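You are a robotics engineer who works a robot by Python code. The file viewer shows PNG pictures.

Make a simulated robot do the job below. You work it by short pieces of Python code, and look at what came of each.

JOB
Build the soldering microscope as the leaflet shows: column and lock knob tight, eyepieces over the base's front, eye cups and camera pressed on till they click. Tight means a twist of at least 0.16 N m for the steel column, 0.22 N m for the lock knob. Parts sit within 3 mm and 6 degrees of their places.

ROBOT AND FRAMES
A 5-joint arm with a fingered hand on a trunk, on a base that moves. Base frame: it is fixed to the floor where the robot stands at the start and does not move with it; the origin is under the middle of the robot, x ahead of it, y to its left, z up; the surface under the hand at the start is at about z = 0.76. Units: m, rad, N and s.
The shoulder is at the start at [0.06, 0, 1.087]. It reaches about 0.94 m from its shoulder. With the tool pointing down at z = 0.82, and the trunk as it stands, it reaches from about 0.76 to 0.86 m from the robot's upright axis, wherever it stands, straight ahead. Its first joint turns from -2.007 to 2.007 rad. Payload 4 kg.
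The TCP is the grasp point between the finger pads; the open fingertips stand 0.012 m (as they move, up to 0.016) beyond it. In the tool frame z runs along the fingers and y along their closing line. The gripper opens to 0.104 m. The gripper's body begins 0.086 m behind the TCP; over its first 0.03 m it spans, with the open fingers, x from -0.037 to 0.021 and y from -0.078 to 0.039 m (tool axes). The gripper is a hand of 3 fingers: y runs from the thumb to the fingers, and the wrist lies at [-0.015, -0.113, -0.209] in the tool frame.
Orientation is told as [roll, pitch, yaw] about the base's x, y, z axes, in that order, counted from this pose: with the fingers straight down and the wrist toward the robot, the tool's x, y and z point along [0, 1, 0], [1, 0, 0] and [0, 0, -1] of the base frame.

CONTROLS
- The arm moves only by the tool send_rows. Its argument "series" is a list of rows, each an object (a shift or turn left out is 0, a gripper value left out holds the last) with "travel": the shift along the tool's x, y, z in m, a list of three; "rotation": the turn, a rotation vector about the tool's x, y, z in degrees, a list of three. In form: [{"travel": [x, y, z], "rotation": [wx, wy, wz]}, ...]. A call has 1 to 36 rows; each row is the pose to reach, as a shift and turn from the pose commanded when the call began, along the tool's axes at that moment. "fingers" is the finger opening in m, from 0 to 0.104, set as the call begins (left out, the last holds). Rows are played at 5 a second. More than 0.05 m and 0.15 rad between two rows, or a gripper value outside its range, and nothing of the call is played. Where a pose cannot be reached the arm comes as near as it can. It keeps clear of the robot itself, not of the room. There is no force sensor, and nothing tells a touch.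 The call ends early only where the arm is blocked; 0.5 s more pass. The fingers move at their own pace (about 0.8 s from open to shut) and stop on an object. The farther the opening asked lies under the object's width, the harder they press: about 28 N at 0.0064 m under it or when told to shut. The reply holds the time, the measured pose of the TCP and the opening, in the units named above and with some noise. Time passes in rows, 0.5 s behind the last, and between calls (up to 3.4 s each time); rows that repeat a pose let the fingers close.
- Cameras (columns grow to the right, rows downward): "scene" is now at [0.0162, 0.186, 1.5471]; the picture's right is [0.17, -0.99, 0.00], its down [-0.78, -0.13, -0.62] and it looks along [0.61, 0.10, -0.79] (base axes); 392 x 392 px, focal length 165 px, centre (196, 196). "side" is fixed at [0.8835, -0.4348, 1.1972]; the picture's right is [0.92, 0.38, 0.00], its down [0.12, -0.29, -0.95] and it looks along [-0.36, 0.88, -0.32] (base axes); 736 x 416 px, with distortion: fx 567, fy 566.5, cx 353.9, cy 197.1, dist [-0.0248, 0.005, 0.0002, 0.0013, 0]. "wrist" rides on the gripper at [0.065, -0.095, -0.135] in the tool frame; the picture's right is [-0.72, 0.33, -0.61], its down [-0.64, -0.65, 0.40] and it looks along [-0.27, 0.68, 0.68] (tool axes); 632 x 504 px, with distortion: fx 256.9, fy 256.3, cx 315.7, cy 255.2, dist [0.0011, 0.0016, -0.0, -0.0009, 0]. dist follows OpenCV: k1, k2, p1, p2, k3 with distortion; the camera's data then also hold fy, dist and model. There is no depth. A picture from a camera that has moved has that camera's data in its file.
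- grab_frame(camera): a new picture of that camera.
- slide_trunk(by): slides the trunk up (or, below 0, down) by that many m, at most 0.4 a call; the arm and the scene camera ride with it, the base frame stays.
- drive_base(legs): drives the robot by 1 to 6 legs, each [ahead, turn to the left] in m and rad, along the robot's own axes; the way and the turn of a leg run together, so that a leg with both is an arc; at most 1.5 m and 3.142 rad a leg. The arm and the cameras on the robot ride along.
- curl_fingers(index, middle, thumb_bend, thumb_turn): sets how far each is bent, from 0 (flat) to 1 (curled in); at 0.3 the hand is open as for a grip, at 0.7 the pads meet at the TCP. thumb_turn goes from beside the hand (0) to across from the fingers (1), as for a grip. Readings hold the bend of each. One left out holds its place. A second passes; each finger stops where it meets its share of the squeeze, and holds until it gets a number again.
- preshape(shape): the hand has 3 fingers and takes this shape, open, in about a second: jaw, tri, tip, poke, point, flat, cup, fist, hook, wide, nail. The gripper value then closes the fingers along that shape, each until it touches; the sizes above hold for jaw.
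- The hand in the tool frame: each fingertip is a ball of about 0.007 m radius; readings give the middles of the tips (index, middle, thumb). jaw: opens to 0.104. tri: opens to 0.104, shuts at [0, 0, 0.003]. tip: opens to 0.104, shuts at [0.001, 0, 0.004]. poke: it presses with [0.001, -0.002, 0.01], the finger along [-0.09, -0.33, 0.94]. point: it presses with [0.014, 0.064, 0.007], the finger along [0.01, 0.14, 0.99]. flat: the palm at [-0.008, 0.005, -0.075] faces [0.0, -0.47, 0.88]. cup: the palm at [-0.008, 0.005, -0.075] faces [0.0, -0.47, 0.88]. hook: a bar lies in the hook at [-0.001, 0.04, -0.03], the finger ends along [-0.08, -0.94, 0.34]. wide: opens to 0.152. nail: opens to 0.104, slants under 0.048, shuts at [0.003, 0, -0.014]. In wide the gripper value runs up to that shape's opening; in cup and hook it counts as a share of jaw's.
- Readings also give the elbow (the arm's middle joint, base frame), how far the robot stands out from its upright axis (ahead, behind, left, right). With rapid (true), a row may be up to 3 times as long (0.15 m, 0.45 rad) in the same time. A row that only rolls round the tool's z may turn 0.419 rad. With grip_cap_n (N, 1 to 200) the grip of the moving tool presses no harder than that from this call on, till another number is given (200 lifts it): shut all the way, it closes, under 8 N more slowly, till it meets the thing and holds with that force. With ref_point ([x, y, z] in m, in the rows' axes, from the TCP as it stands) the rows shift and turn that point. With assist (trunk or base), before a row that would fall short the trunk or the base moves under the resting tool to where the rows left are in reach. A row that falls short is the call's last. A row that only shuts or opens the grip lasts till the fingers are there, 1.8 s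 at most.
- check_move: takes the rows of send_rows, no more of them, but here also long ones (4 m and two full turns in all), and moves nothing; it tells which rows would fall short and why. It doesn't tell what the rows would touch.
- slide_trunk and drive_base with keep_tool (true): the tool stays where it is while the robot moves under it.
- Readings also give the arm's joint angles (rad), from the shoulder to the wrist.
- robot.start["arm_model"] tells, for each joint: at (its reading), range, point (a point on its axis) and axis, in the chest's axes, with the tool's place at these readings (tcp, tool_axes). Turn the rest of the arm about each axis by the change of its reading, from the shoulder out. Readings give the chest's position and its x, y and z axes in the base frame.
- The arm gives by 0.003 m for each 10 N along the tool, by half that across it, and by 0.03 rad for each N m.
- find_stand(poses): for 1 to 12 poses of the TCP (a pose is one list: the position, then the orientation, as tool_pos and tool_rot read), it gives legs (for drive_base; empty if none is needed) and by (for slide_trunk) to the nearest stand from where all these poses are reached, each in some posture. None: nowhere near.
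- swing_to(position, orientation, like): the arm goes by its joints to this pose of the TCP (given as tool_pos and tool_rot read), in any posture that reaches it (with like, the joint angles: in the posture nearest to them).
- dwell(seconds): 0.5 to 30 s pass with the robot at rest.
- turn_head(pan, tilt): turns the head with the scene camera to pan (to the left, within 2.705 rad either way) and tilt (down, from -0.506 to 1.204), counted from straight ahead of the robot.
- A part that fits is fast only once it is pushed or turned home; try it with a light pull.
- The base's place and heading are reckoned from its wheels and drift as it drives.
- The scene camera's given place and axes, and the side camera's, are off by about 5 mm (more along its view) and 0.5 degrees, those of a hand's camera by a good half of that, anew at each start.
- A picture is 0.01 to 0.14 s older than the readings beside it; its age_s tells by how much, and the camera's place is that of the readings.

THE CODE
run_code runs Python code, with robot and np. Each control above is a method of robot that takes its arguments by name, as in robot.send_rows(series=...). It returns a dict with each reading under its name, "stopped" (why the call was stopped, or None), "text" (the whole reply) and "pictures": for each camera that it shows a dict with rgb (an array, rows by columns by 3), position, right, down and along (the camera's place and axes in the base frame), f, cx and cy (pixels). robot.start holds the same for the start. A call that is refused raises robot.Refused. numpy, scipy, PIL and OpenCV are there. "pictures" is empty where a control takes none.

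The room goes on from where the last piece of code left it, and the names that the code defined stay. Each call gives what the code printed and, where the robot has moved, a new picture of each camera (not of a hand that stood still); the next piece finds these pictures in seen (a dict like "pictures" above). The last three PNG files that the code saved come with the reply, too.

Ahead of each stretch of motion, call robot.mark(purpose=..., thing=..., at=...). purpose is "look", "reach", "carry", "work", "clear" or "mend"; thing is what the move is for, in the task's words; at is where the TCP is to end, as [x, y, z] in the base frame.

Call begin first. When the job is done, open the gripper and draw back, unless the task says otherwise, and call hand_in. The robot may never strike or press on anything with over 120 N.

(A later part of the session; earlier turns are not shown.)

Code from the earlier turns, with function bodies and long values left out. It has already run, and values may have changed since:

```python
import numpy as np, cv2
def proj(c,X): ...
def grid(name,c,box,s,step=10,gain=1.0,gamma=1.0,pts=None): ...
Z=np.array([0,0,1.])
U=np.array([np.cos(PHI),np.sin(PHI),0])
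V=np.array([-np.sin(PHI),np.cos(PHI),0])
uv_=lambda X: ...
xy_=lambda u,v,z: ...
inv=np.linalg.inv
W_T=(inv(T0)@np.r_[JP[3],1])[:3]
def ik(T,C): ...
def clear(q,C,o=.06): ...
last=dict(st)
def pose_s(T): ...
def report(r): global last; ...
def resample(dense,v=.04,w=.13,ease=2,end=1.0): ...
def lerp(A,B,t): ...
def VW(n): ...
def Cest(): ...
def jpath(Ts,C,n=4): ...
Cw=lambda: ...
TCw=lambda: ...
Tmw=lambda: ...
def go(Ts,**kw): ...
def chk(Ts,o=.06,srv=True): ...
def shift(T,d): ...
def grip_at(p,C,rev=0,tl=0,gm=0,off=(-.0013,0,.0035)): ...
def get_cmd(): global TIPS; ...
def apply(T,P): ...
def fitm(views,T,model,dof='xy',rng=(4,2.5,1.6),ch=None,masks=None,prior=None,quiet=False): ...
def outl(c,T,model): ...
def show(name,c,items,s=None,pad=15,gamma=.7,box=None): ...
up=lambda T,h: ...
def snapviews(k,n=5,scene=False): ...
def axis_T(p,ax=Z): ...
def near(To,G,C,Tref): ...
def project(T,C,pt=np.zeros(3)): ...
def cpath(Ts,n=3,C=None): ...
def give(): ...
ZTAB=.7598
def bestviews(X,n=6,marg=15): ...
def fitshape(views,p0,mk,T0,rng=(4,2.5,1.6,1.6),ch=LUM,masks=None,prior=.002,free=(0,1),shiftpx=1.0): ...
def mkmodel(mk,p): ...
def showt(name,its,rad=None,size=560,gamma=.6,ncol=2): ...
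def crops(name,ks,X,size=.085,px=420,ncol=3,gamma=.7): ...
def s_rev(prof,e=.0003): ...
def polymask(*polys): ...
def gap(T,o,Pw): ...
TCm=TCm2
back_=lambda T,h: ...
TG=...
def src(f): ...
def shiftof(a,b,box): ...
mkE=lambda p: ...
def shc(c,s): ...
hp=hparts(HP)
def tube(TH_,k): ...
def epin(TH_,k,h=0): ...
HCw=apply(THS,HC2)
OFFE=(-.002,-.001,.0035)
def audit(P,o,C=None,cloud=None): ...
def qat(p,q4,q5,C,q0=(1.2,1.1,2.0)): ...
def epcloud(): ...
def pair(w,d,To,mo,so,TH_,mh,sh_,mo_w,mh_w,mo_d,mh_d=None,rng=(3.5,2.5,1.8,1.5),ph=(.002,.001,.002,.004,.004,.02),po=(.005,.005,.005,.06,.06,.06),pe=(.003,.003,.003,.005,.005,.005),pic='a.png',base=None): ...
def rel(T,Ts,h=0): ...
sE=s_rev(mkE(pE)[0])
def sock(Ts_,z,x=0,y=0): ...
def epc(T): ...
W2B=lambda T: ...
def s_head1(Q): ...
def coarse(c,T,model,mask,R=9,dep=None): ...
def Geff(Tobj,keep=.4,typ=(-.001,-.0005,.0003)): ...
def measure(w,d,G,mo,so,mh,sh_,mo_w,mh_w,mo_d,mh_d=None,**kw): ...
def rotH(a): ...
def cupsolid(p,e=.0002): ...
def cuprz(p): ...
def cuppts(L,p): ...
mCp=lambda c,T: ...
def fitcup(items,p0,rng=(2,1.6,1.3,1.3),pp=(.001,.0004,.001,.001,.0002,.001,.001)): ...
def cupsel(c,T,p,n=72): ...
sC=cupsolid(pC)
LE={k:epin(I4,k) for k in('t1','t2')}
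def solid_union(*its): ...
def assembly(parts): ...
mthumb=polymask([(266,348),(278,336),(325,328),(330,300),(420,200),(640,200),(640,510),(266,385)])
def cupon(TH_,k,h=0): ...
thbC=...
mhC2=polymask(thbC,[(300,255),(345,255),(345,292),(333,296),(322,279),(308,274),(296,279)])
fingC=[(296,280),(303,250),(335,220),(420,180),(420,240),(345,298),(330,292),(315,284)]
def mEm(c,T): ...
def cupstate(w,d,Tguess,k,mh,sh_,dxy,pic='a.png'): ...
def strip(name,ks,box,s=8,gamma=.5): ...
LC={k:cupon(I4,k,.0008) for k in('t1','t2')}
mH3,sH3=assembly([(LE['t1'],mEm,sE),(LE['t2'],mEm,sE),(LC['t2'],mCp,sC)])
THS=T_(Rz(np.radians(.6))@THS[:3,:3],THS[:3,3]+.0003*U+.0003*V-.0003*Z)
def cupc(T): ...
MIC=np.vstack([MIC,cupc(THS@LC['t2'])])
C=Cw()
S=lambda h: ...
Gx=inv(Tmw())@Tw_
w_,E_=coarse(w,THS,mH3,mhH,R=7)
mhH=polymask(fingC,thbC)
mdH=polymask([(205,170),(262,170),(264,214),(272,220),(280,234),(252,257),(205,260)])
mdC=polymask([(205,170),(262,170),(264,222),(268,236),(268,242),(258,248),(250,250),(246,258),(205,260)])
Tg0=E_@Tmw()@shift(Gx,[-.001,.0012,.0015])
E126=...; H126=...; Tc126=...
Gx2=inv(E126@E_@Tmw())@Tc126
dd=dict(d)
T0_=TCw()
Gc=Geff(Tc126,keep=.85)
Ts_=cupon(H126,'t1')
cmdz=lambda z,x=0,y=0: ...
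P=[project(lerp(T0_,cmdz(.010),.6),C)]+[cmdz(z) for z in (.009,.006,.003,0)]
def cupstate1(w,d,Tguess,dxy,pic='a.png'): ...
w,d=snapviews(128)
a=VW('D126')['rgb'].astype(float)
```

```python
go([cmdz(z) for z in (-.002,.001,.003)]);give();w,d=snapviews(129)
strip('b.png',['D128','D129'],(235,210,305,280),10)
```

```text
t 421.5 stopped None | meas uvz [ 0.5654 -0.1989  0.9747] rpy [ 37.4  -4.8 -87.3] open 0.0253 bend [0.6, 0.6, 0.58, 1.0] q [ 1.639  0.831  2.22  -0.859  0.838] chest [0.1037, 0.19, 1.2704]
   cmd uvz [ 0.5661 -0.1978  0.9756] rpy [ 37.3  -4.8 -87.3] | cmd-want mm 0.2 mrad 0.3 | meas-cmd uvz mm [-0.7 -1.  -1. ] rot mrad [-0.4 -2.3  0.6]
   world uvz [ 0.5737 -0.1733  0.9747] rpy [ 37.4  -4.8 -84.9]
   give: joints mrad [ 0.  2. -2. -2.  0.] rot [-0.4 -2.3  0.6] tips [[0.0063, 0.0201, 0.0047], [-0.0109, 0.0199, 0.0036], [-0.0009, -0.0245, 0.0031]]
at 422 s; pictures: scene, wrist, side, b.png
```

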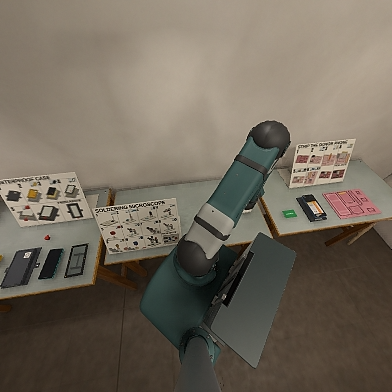

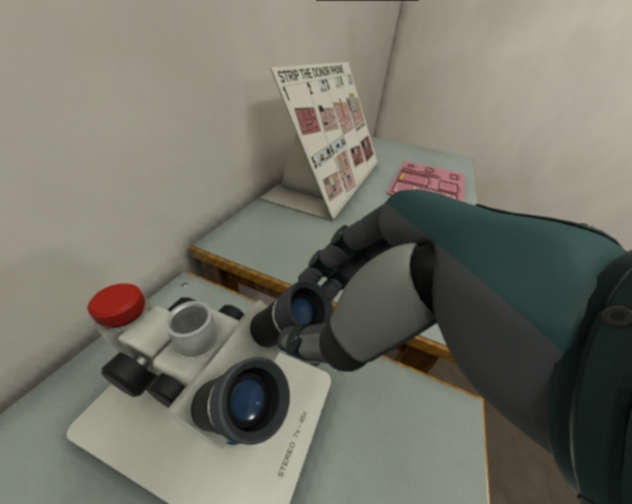

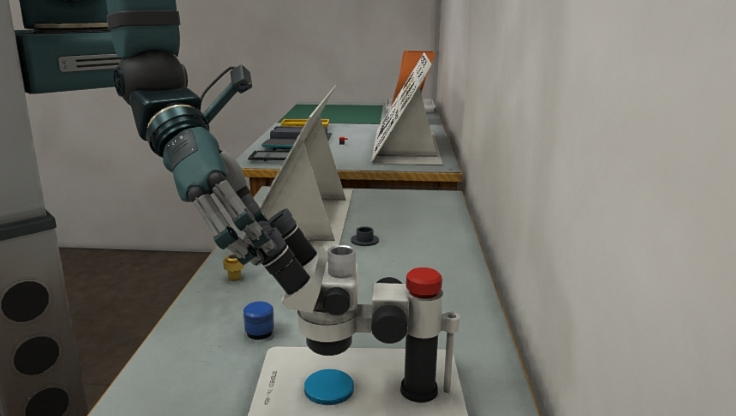

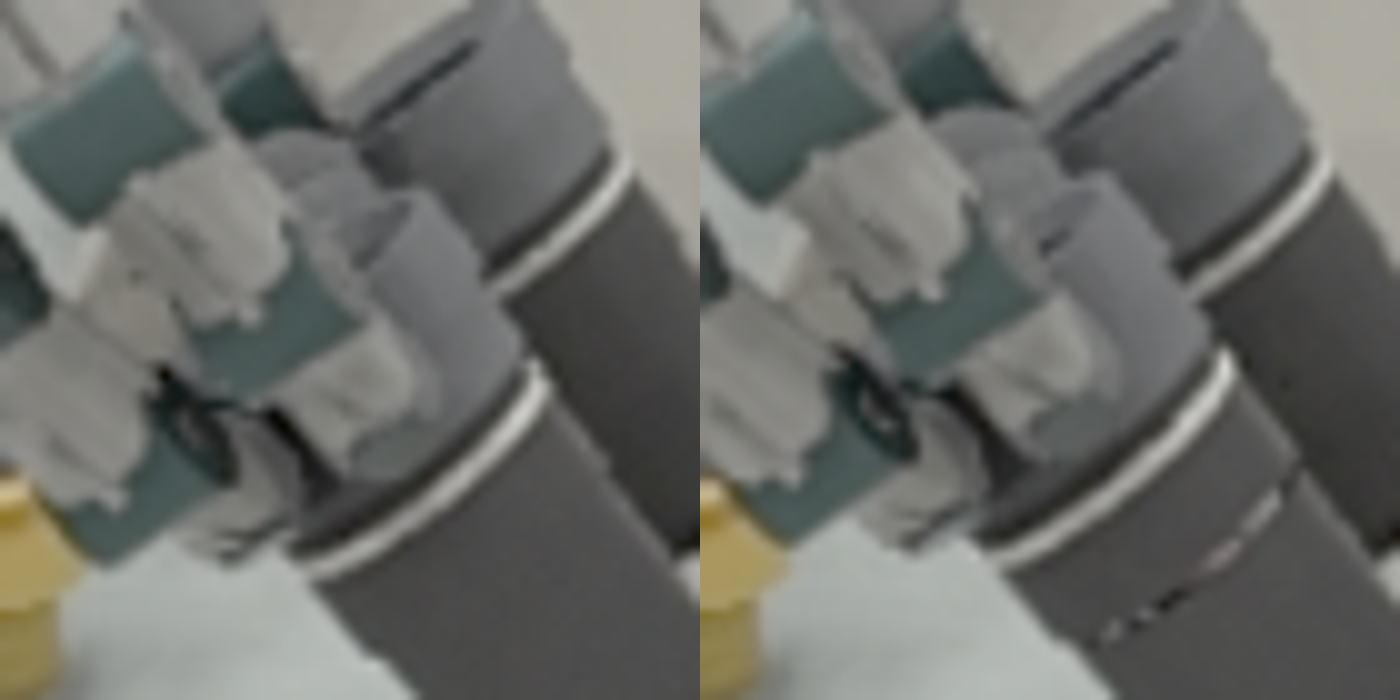

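```python
go([cmdz(z) for z in (.0005,-.002)]);HELD=None
Pout=[cmdz(z) for z in (-.001,.003,.013,.028)]
robot.mark(purpose='clear',thing='eye cup',at=W2B(Pout[-1]))
go(Pout,fingers=.046);w,d=snapviews(130)
mH4,sH4=assembly([(LE['t1'],mEm,sE),(LE['t2'],mEm,sE),(LC['t2'],mCp,sC),(LC['t1'],mCp,sC)])
MIC=np.vstack([MIC,cupc(THS@LC['t1'])])
grid('b.png',d,(235,185,365,305),7,10,gamma=.55,pts=[(outl(d,THS,mH4),(255,0,0))])
X=TG[:3,3]+[0,0,.02];b=bestviews(X);print([(r[1],r[0]) for r in b[:12]]);crops('a.png',[r[1] for r in b[:11]]+['D130'],X,size=.032,px=300,ncol=4,gamma=.6)
X=TCm[:3,3]+[0,0,.02];b=[r for r in bestviews(X) if int(r[1][1:])>76];print([(r[1],r[0]) for r in b[:12]]);crops('c.png',[r[1] for r in b[:11]]+['D130'],X,size=.036,px=300,ncol=4,gamma=.6)
```

```text
t 422.5 stopped None | meas uvz [ 0.566  -0.1995  0.9733] rpy [ 37.3  -4.9 -87.1] open 0.0258 bend [0.6, 0.61, 0.58, 1.0] q [ 1.635  0.838  2.213 -0.859  0.836] chest [0.1041, 0.1898, 1.2715]
   cmd uvz [ 0.5687 -0.1977  0.972 ] rpy [ 37.3  -5.  -86.9] | cmd-want mm 0.4 mrad 0.4 | meas-cmd uvz mm [-2.6 -1.8  1.4] rot mrad [ 2.4  0.3 -3.1]
   world uvz [ 0.5744 -0.1739  0.9733] rpy [ 37.3  -4.9 -84.8]
t 423.8 stopped None | meas uvz [ 0.5521 -0.1965  0.9948] rpy [ 37.6  -3.5 -89. ] open 0.0451 bend [0.52, 0.52, 0.52, 1.0] q [ 1.658  0.756  2.274 -0.822  0.857] chest [0.1046, 0.19, 1.2714]
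   cmd uvz [ 0.5519 -0.1975  0.9961] rpy [ 37.4  -3.5 -89.1] | cmd-want mm 0.3 mrad 0.4 | meas-cmd uvz mm [ 0.2  1.  -1.4] rot mrad [-0.2 -3.6  2. ]
   world uvz [ 0.5603 -0.1715  0.9948] rpy [ 37.6  -3.5 -86.7]
[('W79', np.float64(0.71)), ('W78', np.float64(0.85)), ('W71', np.float64(1.12)), ('W72', np.float64(1.12)), ('W70', np.float64(1.2)), ('W73', np.float64(1.21)), ('W74', np.float64(1.21)), ('W1', np.float64(1.23)), ('W39', np.float64(1.41)), ('W46', np.float64(1.44)), ('W28', np.float64(1.47)), ('W25', np.float64(1.48))]
Traceback (most recent call last):
  File "code251", line 9, in <module>
    X=TCm[:3,3]+[0,0,.02];b=[r for r in bestviews(X) if int(r[1][1:])>76];print([(r[1],r[0]) for r in b[:12]]);crops('c.png',[r[1] for r in b[:11]]+['D130'],X,size=.036,px=300,ncol=4,gamma=.6)
                                                        ~~~^^^^^^^^^^
ValueError: invalid literal for int() with base 10: ''
at 424 s; pictures: scene, wrist, side, b.png, a.png
```

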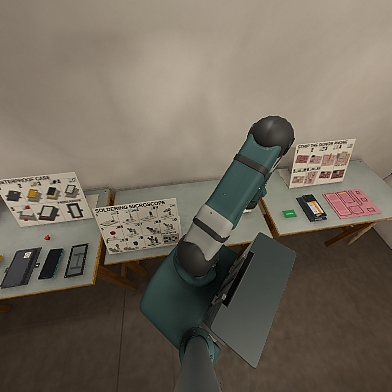

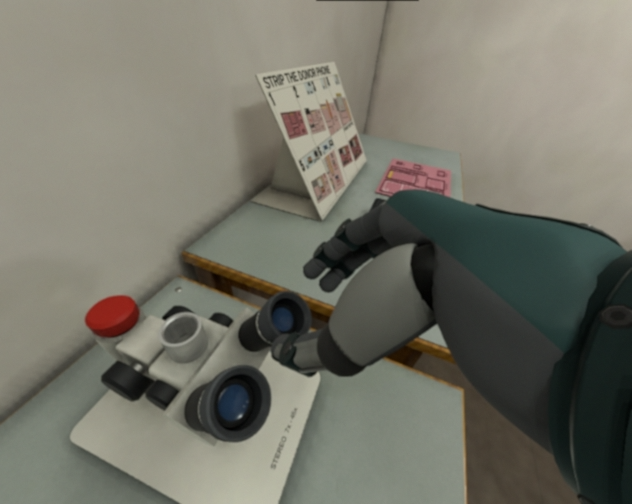

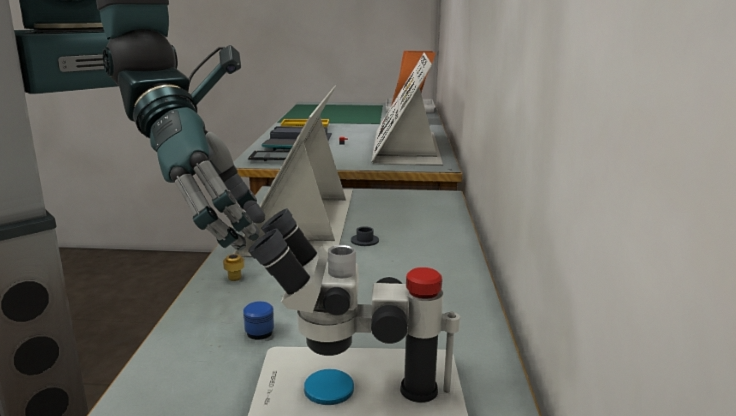

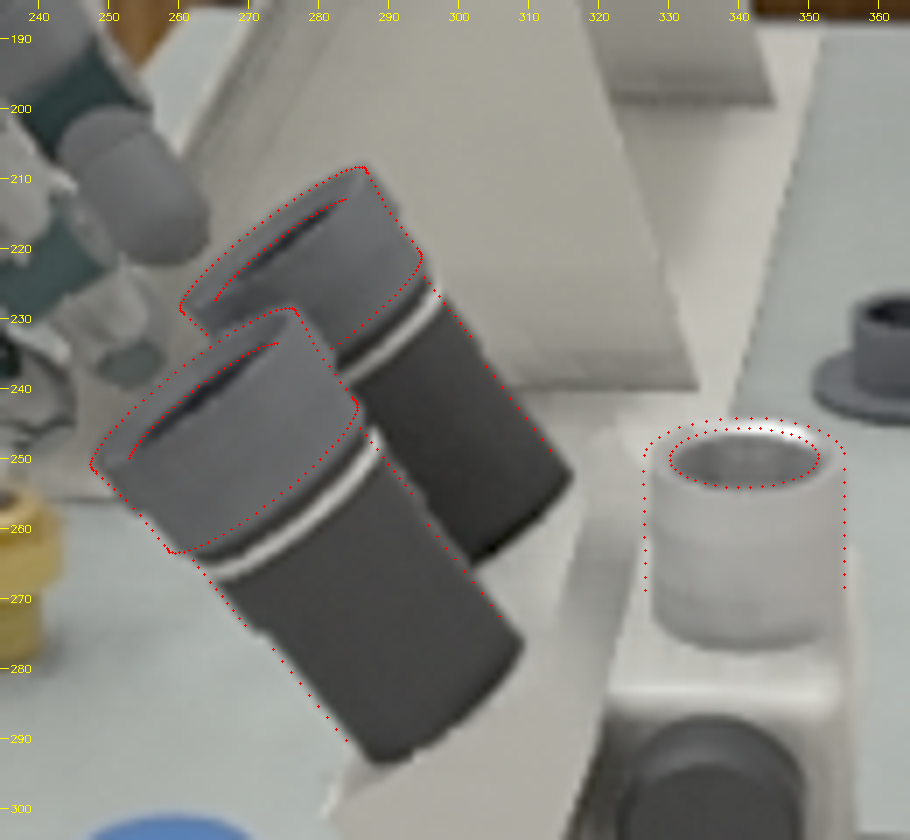

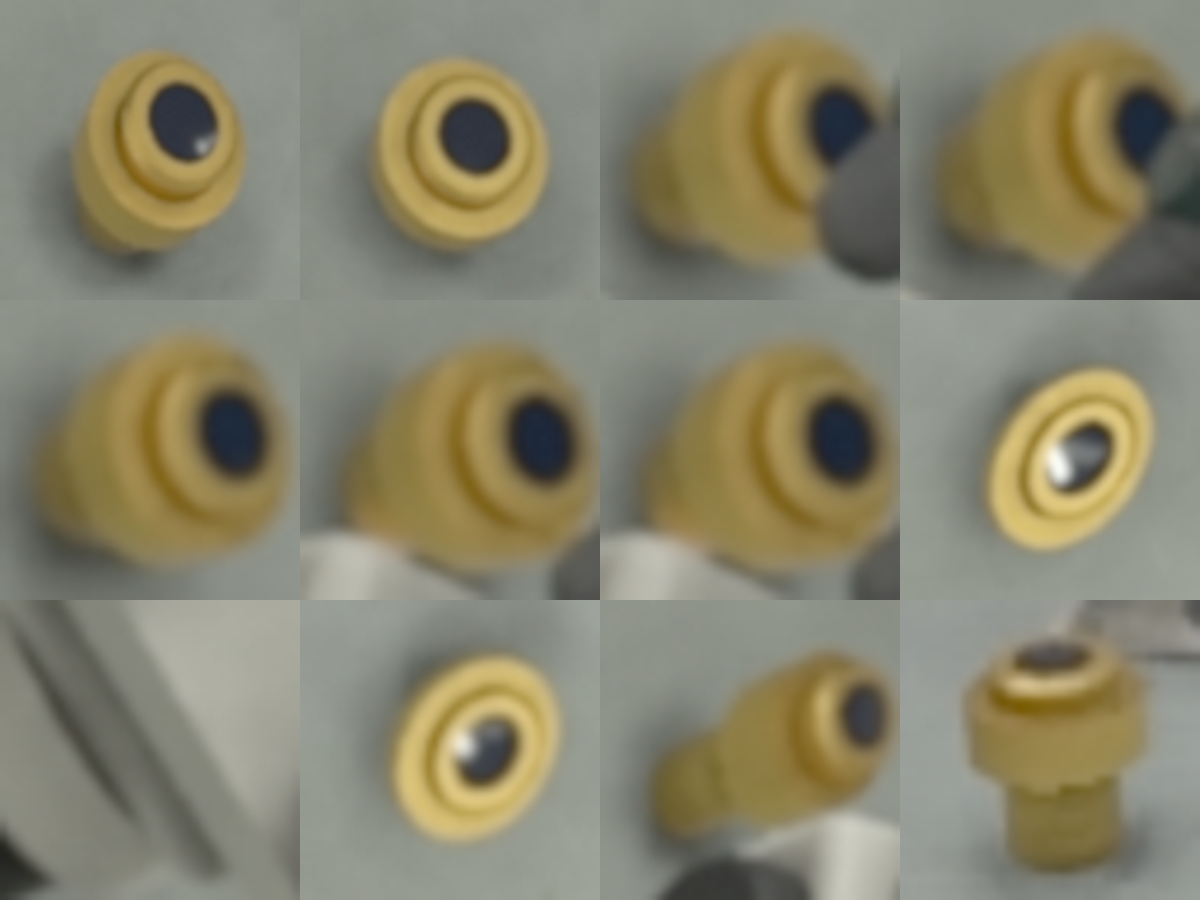

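```python
YB=(.5,.35,-.85)
mkG2=lambda p:([(p[0],0),(p[0],p[1]),(p[2],p[1]),(p[2],p[3]),(p[4],p[3]),(p[4],p[5]-.0015),(p[4]-.0012,p[5]),(p[6],p[5]+.0002)],[2,7])
vs=[VW(k) for k in('W79','W78','W70','W1','W46','D130','D95')]
TGz=axis_T(np.r_[TG[:2,3],ZTAB])
pG2,TGz,sp=fitshape(vs,[.0105,.020,.0168,.0335,.011,.042,.007],mkG2,TGz,shiftpx=2.,ch=YB)
mG2=mkmodel(mkG2,pG2);sG=s_rev(mkG2(pG2)[0])
showt('a.png',[(shc(c,s),[(TGz,mG2)]) for c,s in zip(vs,sp)][:6],size=400,ncol=3)
C=Cw()
for gm in (0,-.15,.15,.3):
    T=grip_at(TGz[:3,3]+[0,0,.027],C,0,0,gm,off=OFFE);q=ik(T,C)[0]
    if q is None: print(gm,'none');continue
    qh=ik(project(up(T,.05),C),C)[0]
    print(gm,pose_s(T),np.round(q,2),None if qh is None else np.round(qh,2),np.round(clear(q,C,.055),3),'wrist',np.round(uv_(apply(T,W_T)),3))
```

```text
shape mm [10.3 26.3 16.2 32.9  9.  39.1  6.6] uvz [0.4397 0.154  0.7598] px [ 0.9 -0.4  0.5  0.3 -0.5 -0.1  0.9  0.4  0.4  0.3 -0.7 -0.5 -0.6 -0.6] res 0.25
0 uvz [0.4412 0.1558 0.7903] rpy [  0.    0.  -13.5] [ 1.03  1.4   2.46 -1.37 -0.  ] [ 1.03  1.24  2.6  -1.34 -0.  ] [0.082 0.277] wrist [0.327 0.168 1.   ]
-0.15 uvz [0.4406 0.1559 0.7904] rpy [ -0.   -8.6 -13.5] [ 1.03  1.53  2.44 -1.62 -0.  ] [ 1.03  1.38  2.59 -1.62 -0.  ] [0.081 0.278] wrist [0.298 0.175 0.98 ]
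0.15 uvz [0.4417 0.1556 0.7901] rpy [  0.    8.6 -13.5] [ 1.03  1.29  2.45 -1.09 -0.  ] [ 1.03  1.12  2.57 -1.05 -0.  ] [0.082 0.282] wrist [0.359 0.16  1.014]
0.3 uvz [0.4421 0.1555 0.7898] rpy [ -0.   17.2 -13.5] [ 1.03  1.21  2.4  -0.82 -0.  ] [ 1.03  1.03  2.52 -0.76 -0.  ] [0.081 0.287] wrist [0.393 0.152 1.023]
at 424 s; pictures: a.png
```

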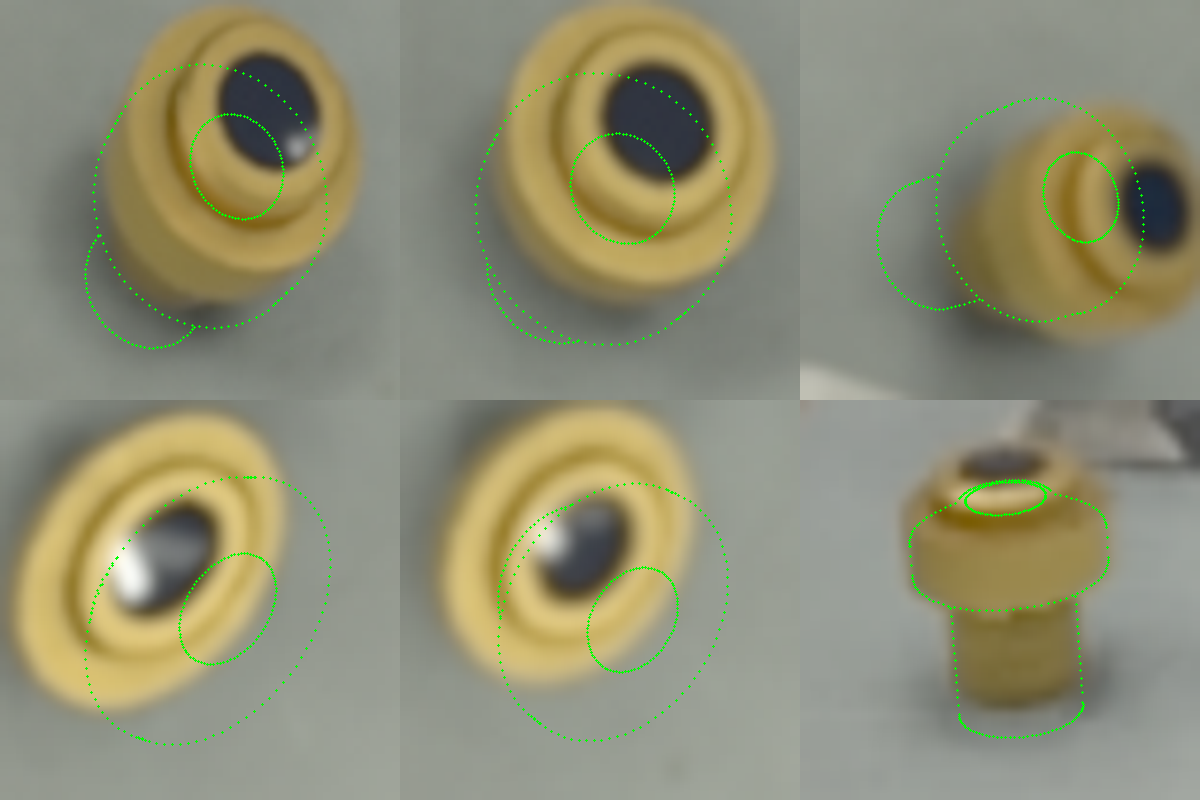

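```python
print(np.round(uv_(TG[:3,3]),4))
TGz=axis_T(xy_(.4347,.1657,ZTAB))
vs=[VW(k) for k in('W79','W78','W70','W1','W46','D95')]
p0=[.0105,.020,.017,.0335,.011,.042,.007];m0=mkmodel(mkG2,p0)
pG2,TGz2,sp=fitshape(vs,p0,mkG2,TGz,shiftpx=2.,ch=None,rng=(3,2.5,1.6,1.6),prior=.001)
mG2=mkmodel(mkG2,pG2)
showt('a.png',[(c,[(TGz,m0)]) for c in vs],size=400,ncol=3)
showt('b.png',[(shc(c,s),[(TGz2,mG2)]) for c,s in zip(vs,sp)],size=400,ncol=3)
```

```text
[0.4347 0.1657 0.7598]
shape mm [ 9.7 28.9 17.  35.  10.4 43.2  7.5] uvz [0.4345 0.1549 0.7598] px [ 0.6 -1.6  0.3 -1.   1.2 -0.9 -1.4 -0.4 -0.7  0.6  0.4 -0.8] res 0.36
at 424 s; pictures: a.png, b.png
```

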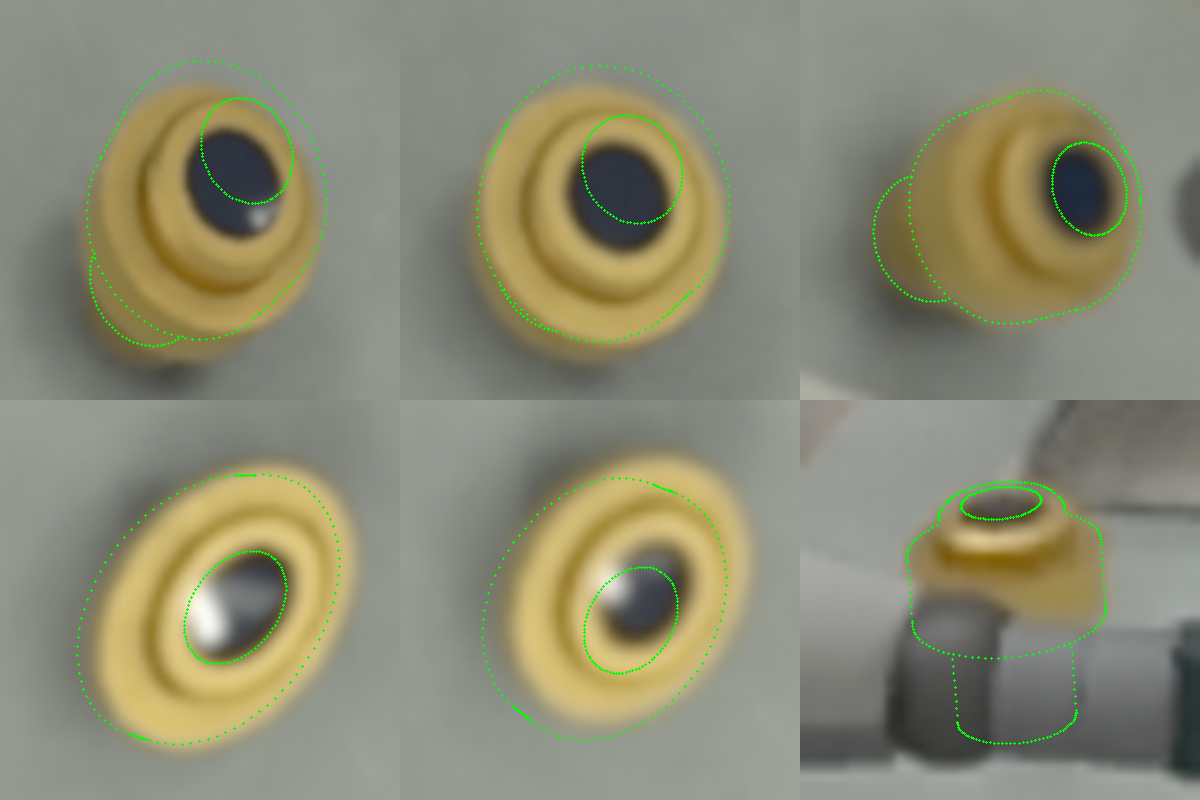

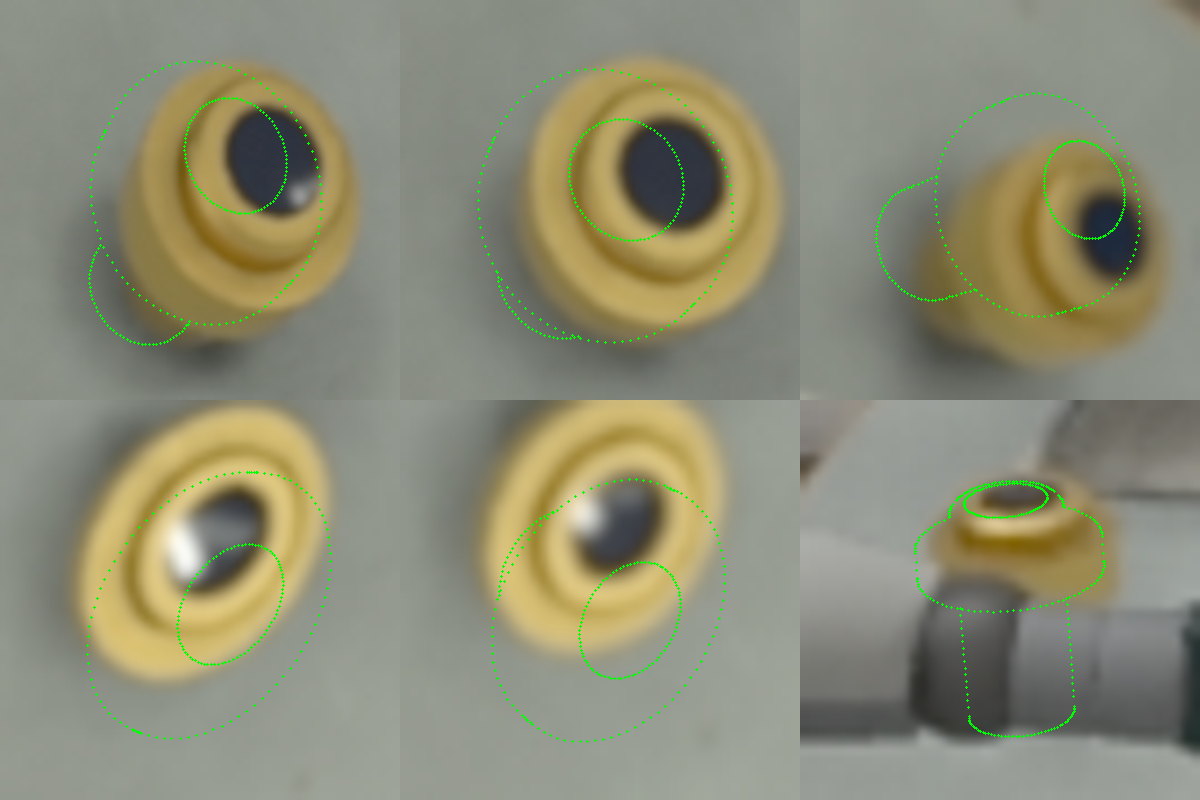

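```python
vs=[coarse(VW(k),TGz,m0,None,R=6)[0] for k in('W79','W78','W70','W1')]+[VW('D130'),VW('D111')]
pG2,TGz2,sp=fitshape(vs,p0,mkG2,TGz,shiftpx=1.,ch=None,rng=(2,1.6,1.6),prior=.001,free=(0,))
mG2=mkmodel(mkG2,pG2)
showt('b.png',[(shc(c,s),[(TGz2,mG2)]) for c,s in zip(vs,sp)],size=400,ncol=3)
```

```text
coarse px -3.0 6.0 cam moves [-1.8  3.9  0.3]
coarse px -2.0 5.0 cam moves [-2.1  3.6  0.2]
coarse px -1.5 0.5 cam moves [-0.9  0.9  1.3]
coarse px 1.5 -0.5 cam moves [-1.2  0.4 -1.4]
shape mm [10.6 21.5 17.3 33.6  9.2 40.3  7.4] uvz [0.4343 0.1657 0.7598] px [ 1.3  0.4  0.6 -0.4  0.7 -0.1  0.2  0.   0.3 -0.   0.3 -0. ] res 0.15
at 424 s; pictures: b.png
```

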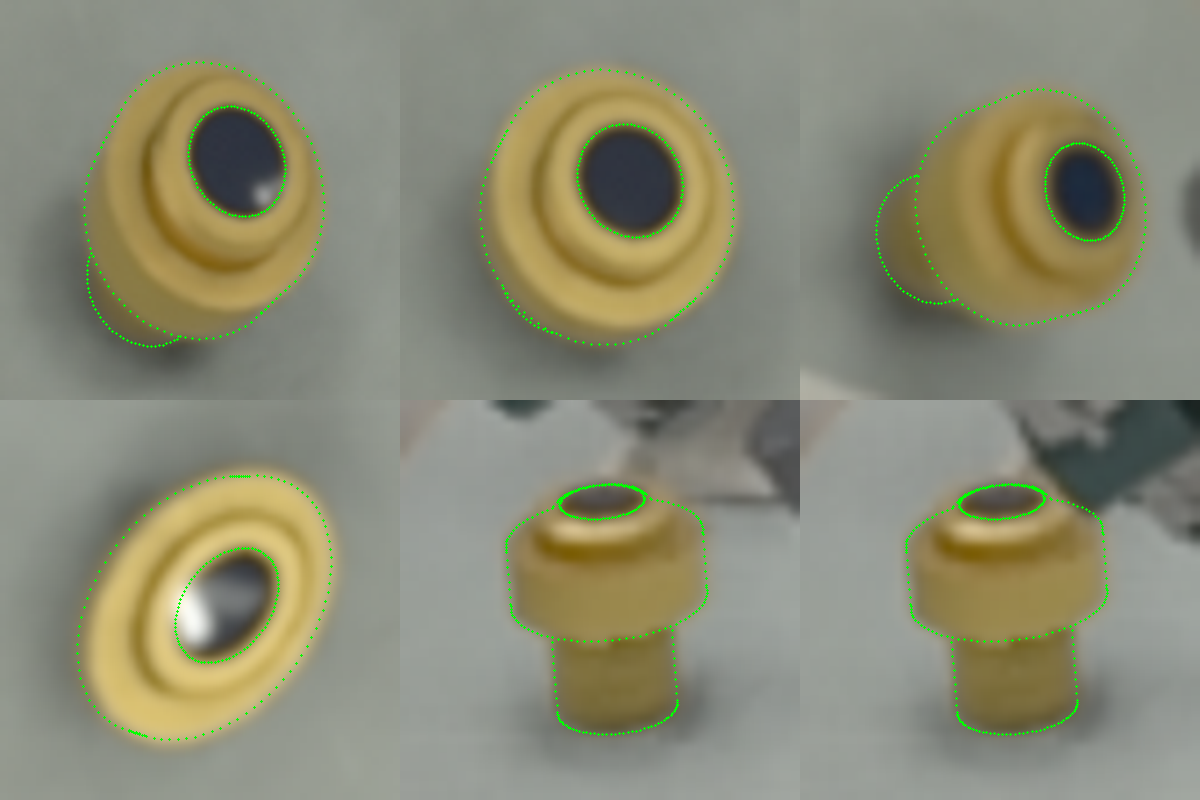

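```python
pG2[4]=.0115;mG2=mkmodel(mkG2,pG2);sG=s_rev(mkG2(pG2)[0]);TGz=TGz2
C=Cw();T0_=TCw();q0=ik(T0_,C)[0]
GMG=.06
TgG=grip_at(TGz[:3,3]+[0,0,.028]+.001*U,C,0,0,GMG,off=OFFE);print(np.round(ik(TgG,C)[0],2))
qh=ik(project(shift(TgG,.032*Z+.002*U),C),C)[0];qc=ik(project(shift(TgG,.06*Z+.025*U-.02*V),C),C)[0];print(np.round(qh,2),np.round(qc,2))
qd=ik(project(shift(back_(T0_,.03),.02*V),C),C)[0];qm=qat(xy_(.535,-.03,1.0),-.95,.45,C);print(np.round(qd,2),np.round(qm,2))
D=jpath([q0,qd,qm,qc,qh],C);P=resample(D,v=.042,w=.13);audit(P+[TgG],.052);chk(P+[TgG],.052)
```

```text
[ 0.99  1.37  2.47 -1.28 -0.  ]
[ 0.99  1.26  2.55 -1.26  0.  ] [ 1.04  1.1   2.58 -1.12 -0.04]
[ 1.66  0.65  2.39 -0.83  0.86] [ 1.46  0.62  2.59 -0.95  0.45]
u v z | leaflet wall mic parts table
[[ 554 -165 1005  312  305   24  222  231]
 [ 546 -143 1014  296  311   36  219  240]
 [ 545 -112 1012  265  309   35  205  238]
 [ 543  -83 1007  238  308   29  194  232]
 [ 542  -56  998  210  306   23  182  223]
 [ 539  -28  985  183  305   30  168  209]
 [ 536   -1  968  159  306   49  152  193]
 [ 531   25  950  137  307   68  137  175]
 [ 523   52  930  121  309   94  120  157]
 [ 513   77  910  111  314  124  104  137]
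 [ 500  101  890  106  323  155   85  118]
 [ 484  124  870  107  313  186   58   99]
 [ 463  147  849   92  297  220   36   76]
 [ 447  161  832   79  286  242   20   59]
 [ 439  167  823   73  281  252   14   51]
 [ 437  167  791   72  275  257    4   19]]
rows 16 leaflet 0.072 wall 0.275 oop 0.0003 limit -0.02 q4min 2.32
would fall short: row 8, 9, 10, 11, 12, 13, 14, 15 (row 8: joint 3 at its end (1 is at the shoulder); short by 0.034 m and 0.122 rad; another posture of the arm reaches the last pose; with assist the robot looks for a place from which the rows are in reach)
at 424 s; pictures: scene, wrist, side
```

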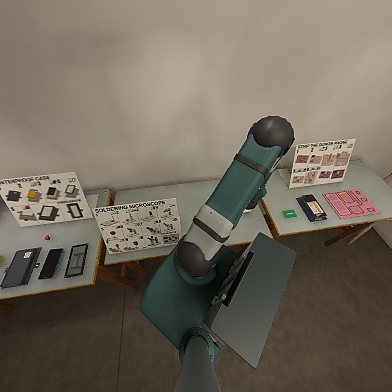

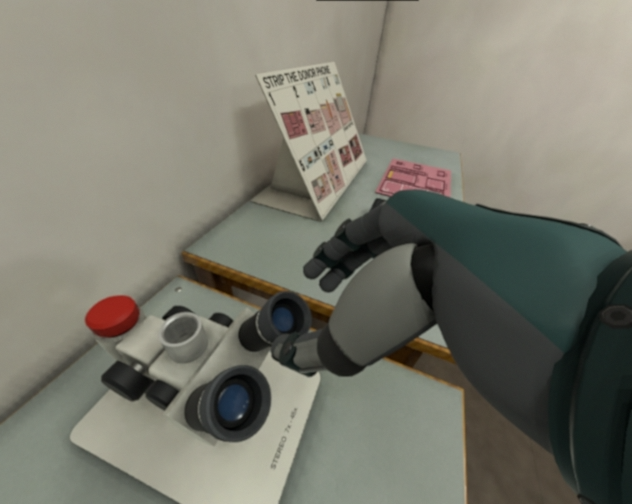

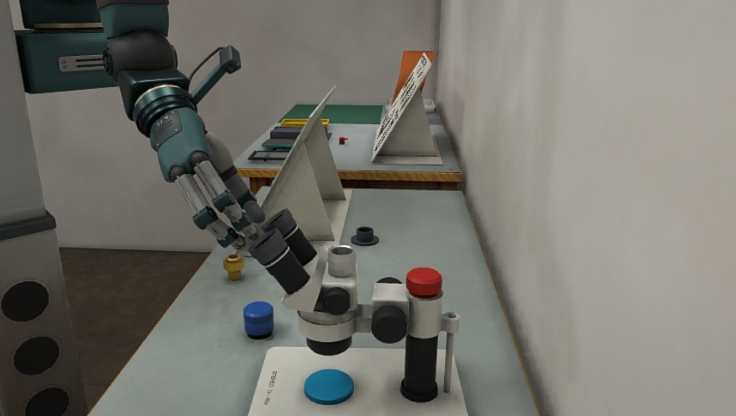

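```python
def port(TH_): return TH_@hp['port']
for dz in (0,.04,.06,.08,.10):
    Cz=up(C,dz);out=[]
    for p,gm in ((TGz[:3,3]+[0,0,.028],0),(TGz[:3,3]+[0,0,.075],0),(xy_(.50,.08,.90),0),(port(THS)[:3,3]+[0,0,.006],0),(port(THS)[:3,3]+[0,0,.07],0),(TCm[:3,3]+[0,0,.025],0),(TCm[:3,3]+[0,0,.09],0),(xy_(.57,-.04,1.0),0)):
        q=ik(grip_at(p,Cz,0,0,gm,off=OFFE),Cz)[0];out.append(None if q is None else (round(q[2],2),round(q[3],2)))
    print(dz,[tuple(map(float,o)) if o else None for o in out])
Tp_=grip_at(port(THS)[:3,3]+[0,0,.006],up(C,.08),0,0,0,off=OFFE);print(pose_s(Tp_),'gap',gap(Tp_,.034,np.vstack([cupc(THS@LC['t1']),cupc(THS@LC['t2']),epc(epin(THS,'t1')),epc(epin(THS,'t2'))])),gap(Tp_,.05,np.vstack([cupc(THS@LC['t1']),cupc(THS@LC['t2']),epc(epin(THS,'t1')),epc(epin(THS,'t2'))])),gap(Tp_,.05,HCw))
```

```text
0 [(2.47, -1.39), (2.6, -1.37), (2.58, -0.95), (1.91, -0.22), (1.94, -0.1), (2.2, -0.94), (2.35, -0.87), (2.35, -0.38)]
0.04 [(2.35, -1.39), (2.49, -1.39), (2.5, -1.02), (1.87, -0.28), (1.92, -0.18), (2.1, -0.96), (2.26, -0.92), (2.32, -0.48)]
0.06 [(2.29, -1.38), (2.43, -1.39), (2.45, -1.05), (1.84, -0.31), (1.91, -0.21), (2.04, -0.96), (2.21, -0.94), (2.3, -0.53)]
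0.08 [(2.23, -1.37), (2.37, -1.39), (2.4, -1.07), (1.81, -0.34), (1.89, -0.25), (1.98, -0.96), (2.16, -0.95), (2.28, -0.57)]
0.1 [(2.16, -1.36), (2.31, -1.39), (2.36, -1.09), (1.78, -0.36), (1.87, -0.28), (1.92, -0.96), (2.11, -0.96), (2.25, -0.61)]
uvz [ 0.6503 -0.1382  0.9613] rpy [  0.    0.  -38.1] gap 0.023632034900512175 0.01648198976793094 0.009991441182695387
at 424 s; pictures: none, as the robot has not moved
```

```python
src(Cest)
robot.mark(purpose='reach',thing='camera adapter',at=W2B(TgG))
r=robot.slide_trunk(by=.06);report(r);TC=get_cmd();print(pose_s(TCw()),pose_s(Tmw()),Cw()[:3,3])
C=Cw();T0_=TCw();q0=ik(T0_,C)[0]
TgG=grip_at(TGz[:3,3]+[0,0,.028]+.001*U,C,0,0,0,off=OFFE);print(np.round(ik(TgG,C)[0],2))
qh=ik(project(shift(TgG,.045*Z),C),C)[0];qc=ik(project(shift(TgG,.085*Z+.025*U-.02*V),C),C)[0];print(np.round(qh,2),np.round(qc,2))
qm=qat(xy_(.565,-.04,1.02),-.8,.45,C);print(np.round(q0,2),np.round(qm,2))
D=jpath([q0,qm,qc,qh],C);P=resample(D,v=.042,w=.13);audit(P+[TgG],.052);chk(P+[TgG],.052)
```

```text
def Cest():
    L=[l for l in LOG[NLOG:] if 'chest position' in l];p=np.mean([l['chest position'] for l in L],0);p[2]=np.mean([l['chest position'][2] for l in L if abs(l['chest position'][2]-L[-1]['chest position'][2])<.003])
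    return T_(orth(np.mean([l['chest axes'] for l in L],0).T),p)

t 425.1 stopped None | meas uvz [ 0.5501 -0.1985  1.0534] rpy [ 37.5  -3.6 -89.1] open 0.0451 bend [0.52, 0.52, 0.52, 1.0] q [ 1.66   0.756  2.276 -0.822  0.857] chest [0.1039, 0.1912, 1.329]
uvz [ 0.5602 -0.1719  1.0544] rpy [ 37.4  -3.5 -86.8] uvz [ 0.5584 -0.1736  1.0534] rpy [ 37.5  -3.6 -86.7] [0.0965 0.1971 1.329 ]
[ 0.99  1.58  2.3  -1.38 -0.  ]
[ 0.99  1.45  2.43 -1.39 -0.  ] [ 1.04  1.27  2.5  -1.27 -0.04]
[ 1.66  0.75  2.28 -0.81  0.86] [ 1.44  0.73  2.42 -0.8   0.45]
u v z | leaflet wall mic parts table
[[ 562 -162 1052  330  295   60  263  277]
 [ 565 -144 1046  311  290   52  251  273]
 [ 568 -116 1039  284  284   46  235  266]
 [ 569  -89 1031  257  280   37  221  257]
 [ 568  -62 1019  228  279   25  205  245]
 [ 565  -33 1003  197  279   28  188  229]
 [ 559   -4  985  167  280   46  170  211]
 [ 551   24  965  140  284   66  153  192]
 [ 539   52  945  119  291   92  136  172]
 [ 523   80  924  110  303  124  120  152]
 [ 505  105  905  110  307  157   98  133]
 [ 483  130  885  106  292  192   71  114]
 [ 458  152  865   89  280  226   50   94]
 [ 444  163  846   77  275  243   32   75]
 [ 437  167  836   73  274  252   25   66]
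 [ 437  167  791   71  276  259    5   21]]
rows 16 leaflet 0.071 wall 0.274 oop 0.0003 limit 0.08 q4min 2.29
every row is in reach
at 425 s; pictures: scene, wrist, side
```

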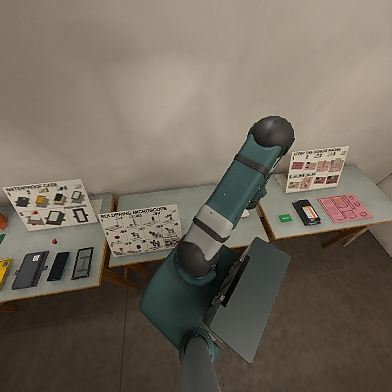

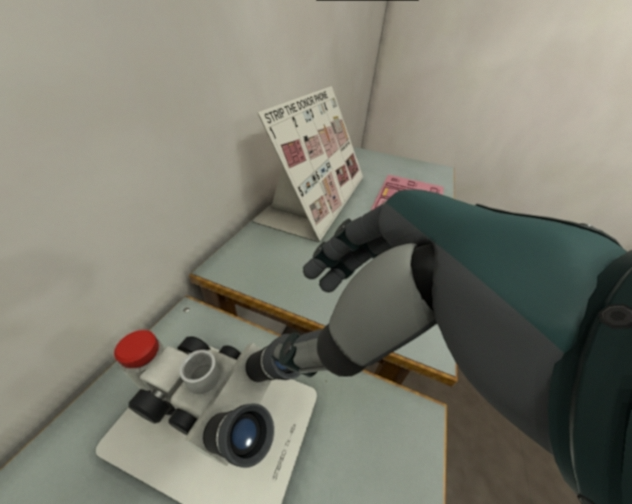

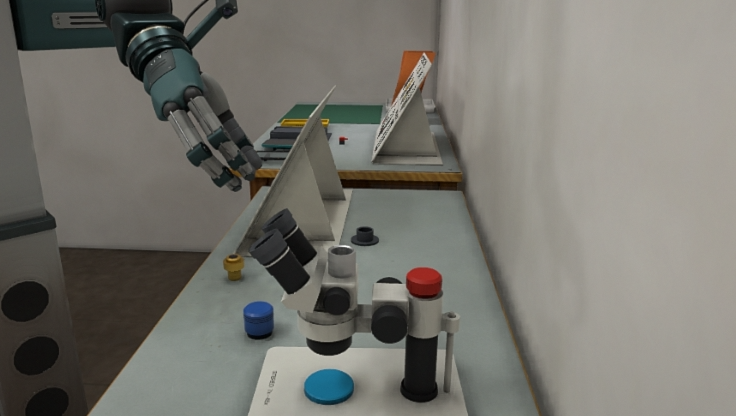

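```python
go(P,fingers=.052);w,d=snapviews(131)
w_,E_=coarse(w,TGz,mG2,mthumb,R=8)
TGw=fitm([w],inv(E_)@TGz,mG2,'xyz',ch=None,masks=[mthumb],rng=(3,2,1.5),prior=[.005,.005,.001])
show('a.png',w,[(TGw,mG2)],pad=40)
```

```text
t 428.6 stopped None | meas uvz [0.442  0.1458 0.8359] rpy [ -0.   -0.2 -13.3] open 0.051 bend [0.5, 0.5, 0.5, 1.0] q [ 0.99   1.457  2.428 -1.391 -0.002] chest [0.1039, 0.1913, 1.329]
   cmd uvz [0.4424 0.1473 0.8364] rpy [ -0.    0.  -13.4] | cmd-want mm 0.1 mrad 0.1 | meas-cmd uvz mm [-0.4 -1.5 -0.5] rot mrad [-1.6 -3.3  2.2]
   world uvz [0.4365 0.166  0.8359] rpy [ -0.   -0.2 -10.9]
coarse px 3.5 -3.0 cam moves [-2.2  0.9 -2.6]
fit xyz moved [-0.1 -0.2 -0. ] bias [0.] med res 0.10 n [320] -> uvz [0.4364 0.1646 0.7624] axis [0. 0. 1.]
a.png box (206, 258, 336, 385) s 6
at 429 s; pictures: scene, wrist, side, a.png
```

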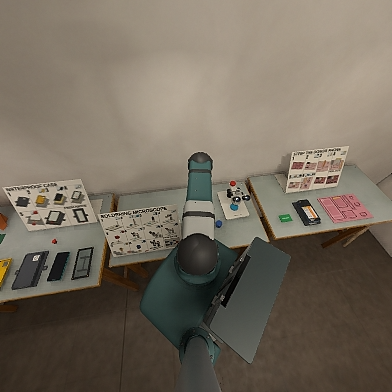

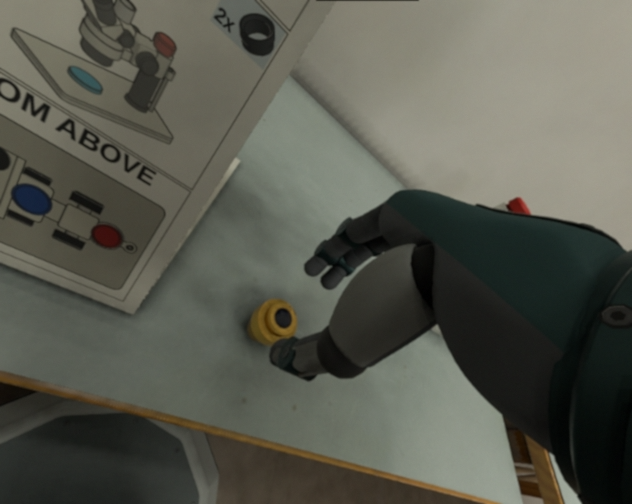

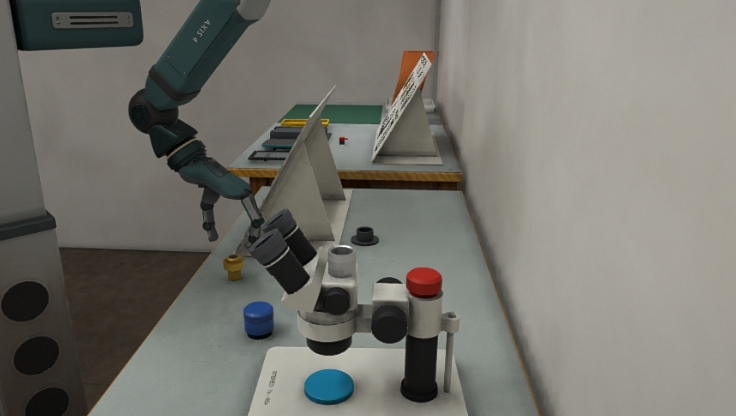

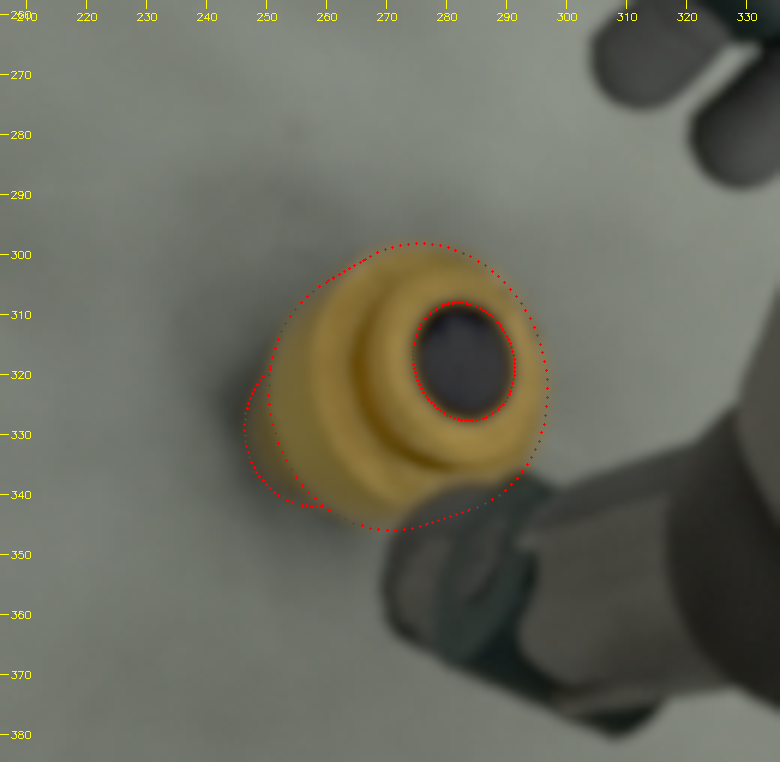

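```python
C=Cw();T0_=TCw();bias=Tmw()[:3,3]-T0_[:3,3]
TGw=fitm([w],np.r_[np.c_[TGw[:3,:3],np.r_[TGw[:2,3],ZTAB+.0015]],[[0,0,0,1]]],mG2,'xy',ch=None,masks=[mthumb],rng=(3,2,1.5))
p=np.r_[TGw[:2,3],ZTAB+.028]-.5*bias*[1,1,0]
TgG=grip_at(p,C,0,0,0,off=(-.002,-.0005,.0035))
P=resample(cpath([T0_,project(up(TgG,.022),C),TgG],2),v=.016,ease=1,end=.7)
go(P);w,d=snapviews(132)
w_,E_=coarse(w,TGz,mG2,mthumb,R=8);T132=fitm([w],inv(E_)@TGz,mG2,'xyz',ch=None,masks=[mthumb],rng=(3,2,1.5),prior=[.005,.005,.002])
print('collar centre in tool',np.round(1000*apply(inv(Tmw()),apply(T132,[0,0,.0275])),1));show('a.png',w,[(T132,mG2)],pad=40)
grid('b.png',d,(195,225,275,295),12,10,gamma=.6,pts=[(proj(d,apply(Tmw(),np.array(last['fingertips']))),(255,0,0))])
```

```text
fit xy moved [ 0.5 -0.5] bias [0.] med res 0.12 n [319] -> uvz [0.4369 0.1641 0.7613] axis [0. 0. 1.]
t 430.0 stopped None | meas uvz [0.4409 0.1462 0.7917] rpy [  0.1   0.1 -13.3] open 0.051 bend [0.5, 0.5, 0.5, 1.0] q [ 0.99   1.578  2.295 -1.379 -0.002] chest [0.1039, 0.1912, 1.329]
   cmd uvz [0.4434 0.1462 0.7912] rpy [ -0.   -0.  -13.5] | cmd-want mm 0.3 mrad 0.4 | meas-cmd uvz mm [-2.5  0.1  0.5] rot mrad [2.  0.9 2.5]
   world uvz [0.4353 0.1665 0.7917] rpy [  0.1   0.1 -11. ]
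coarse px 2.5 -1.5 cam moves [-1.   0.8 -1.4]
fit xyz moved [-0.8  0.6  1.1] bias [0.] med res 0.12 n [311] -> uvz [0.4346 0.1656 0.7623] axis [0. 0. 1.]
collar centre in tool [-1.  -0.6  1.9]
a.png box (232, 239, 372, 375) s 6
at 430 s; pictures: scene, wrist, side, a.png, b.png
```

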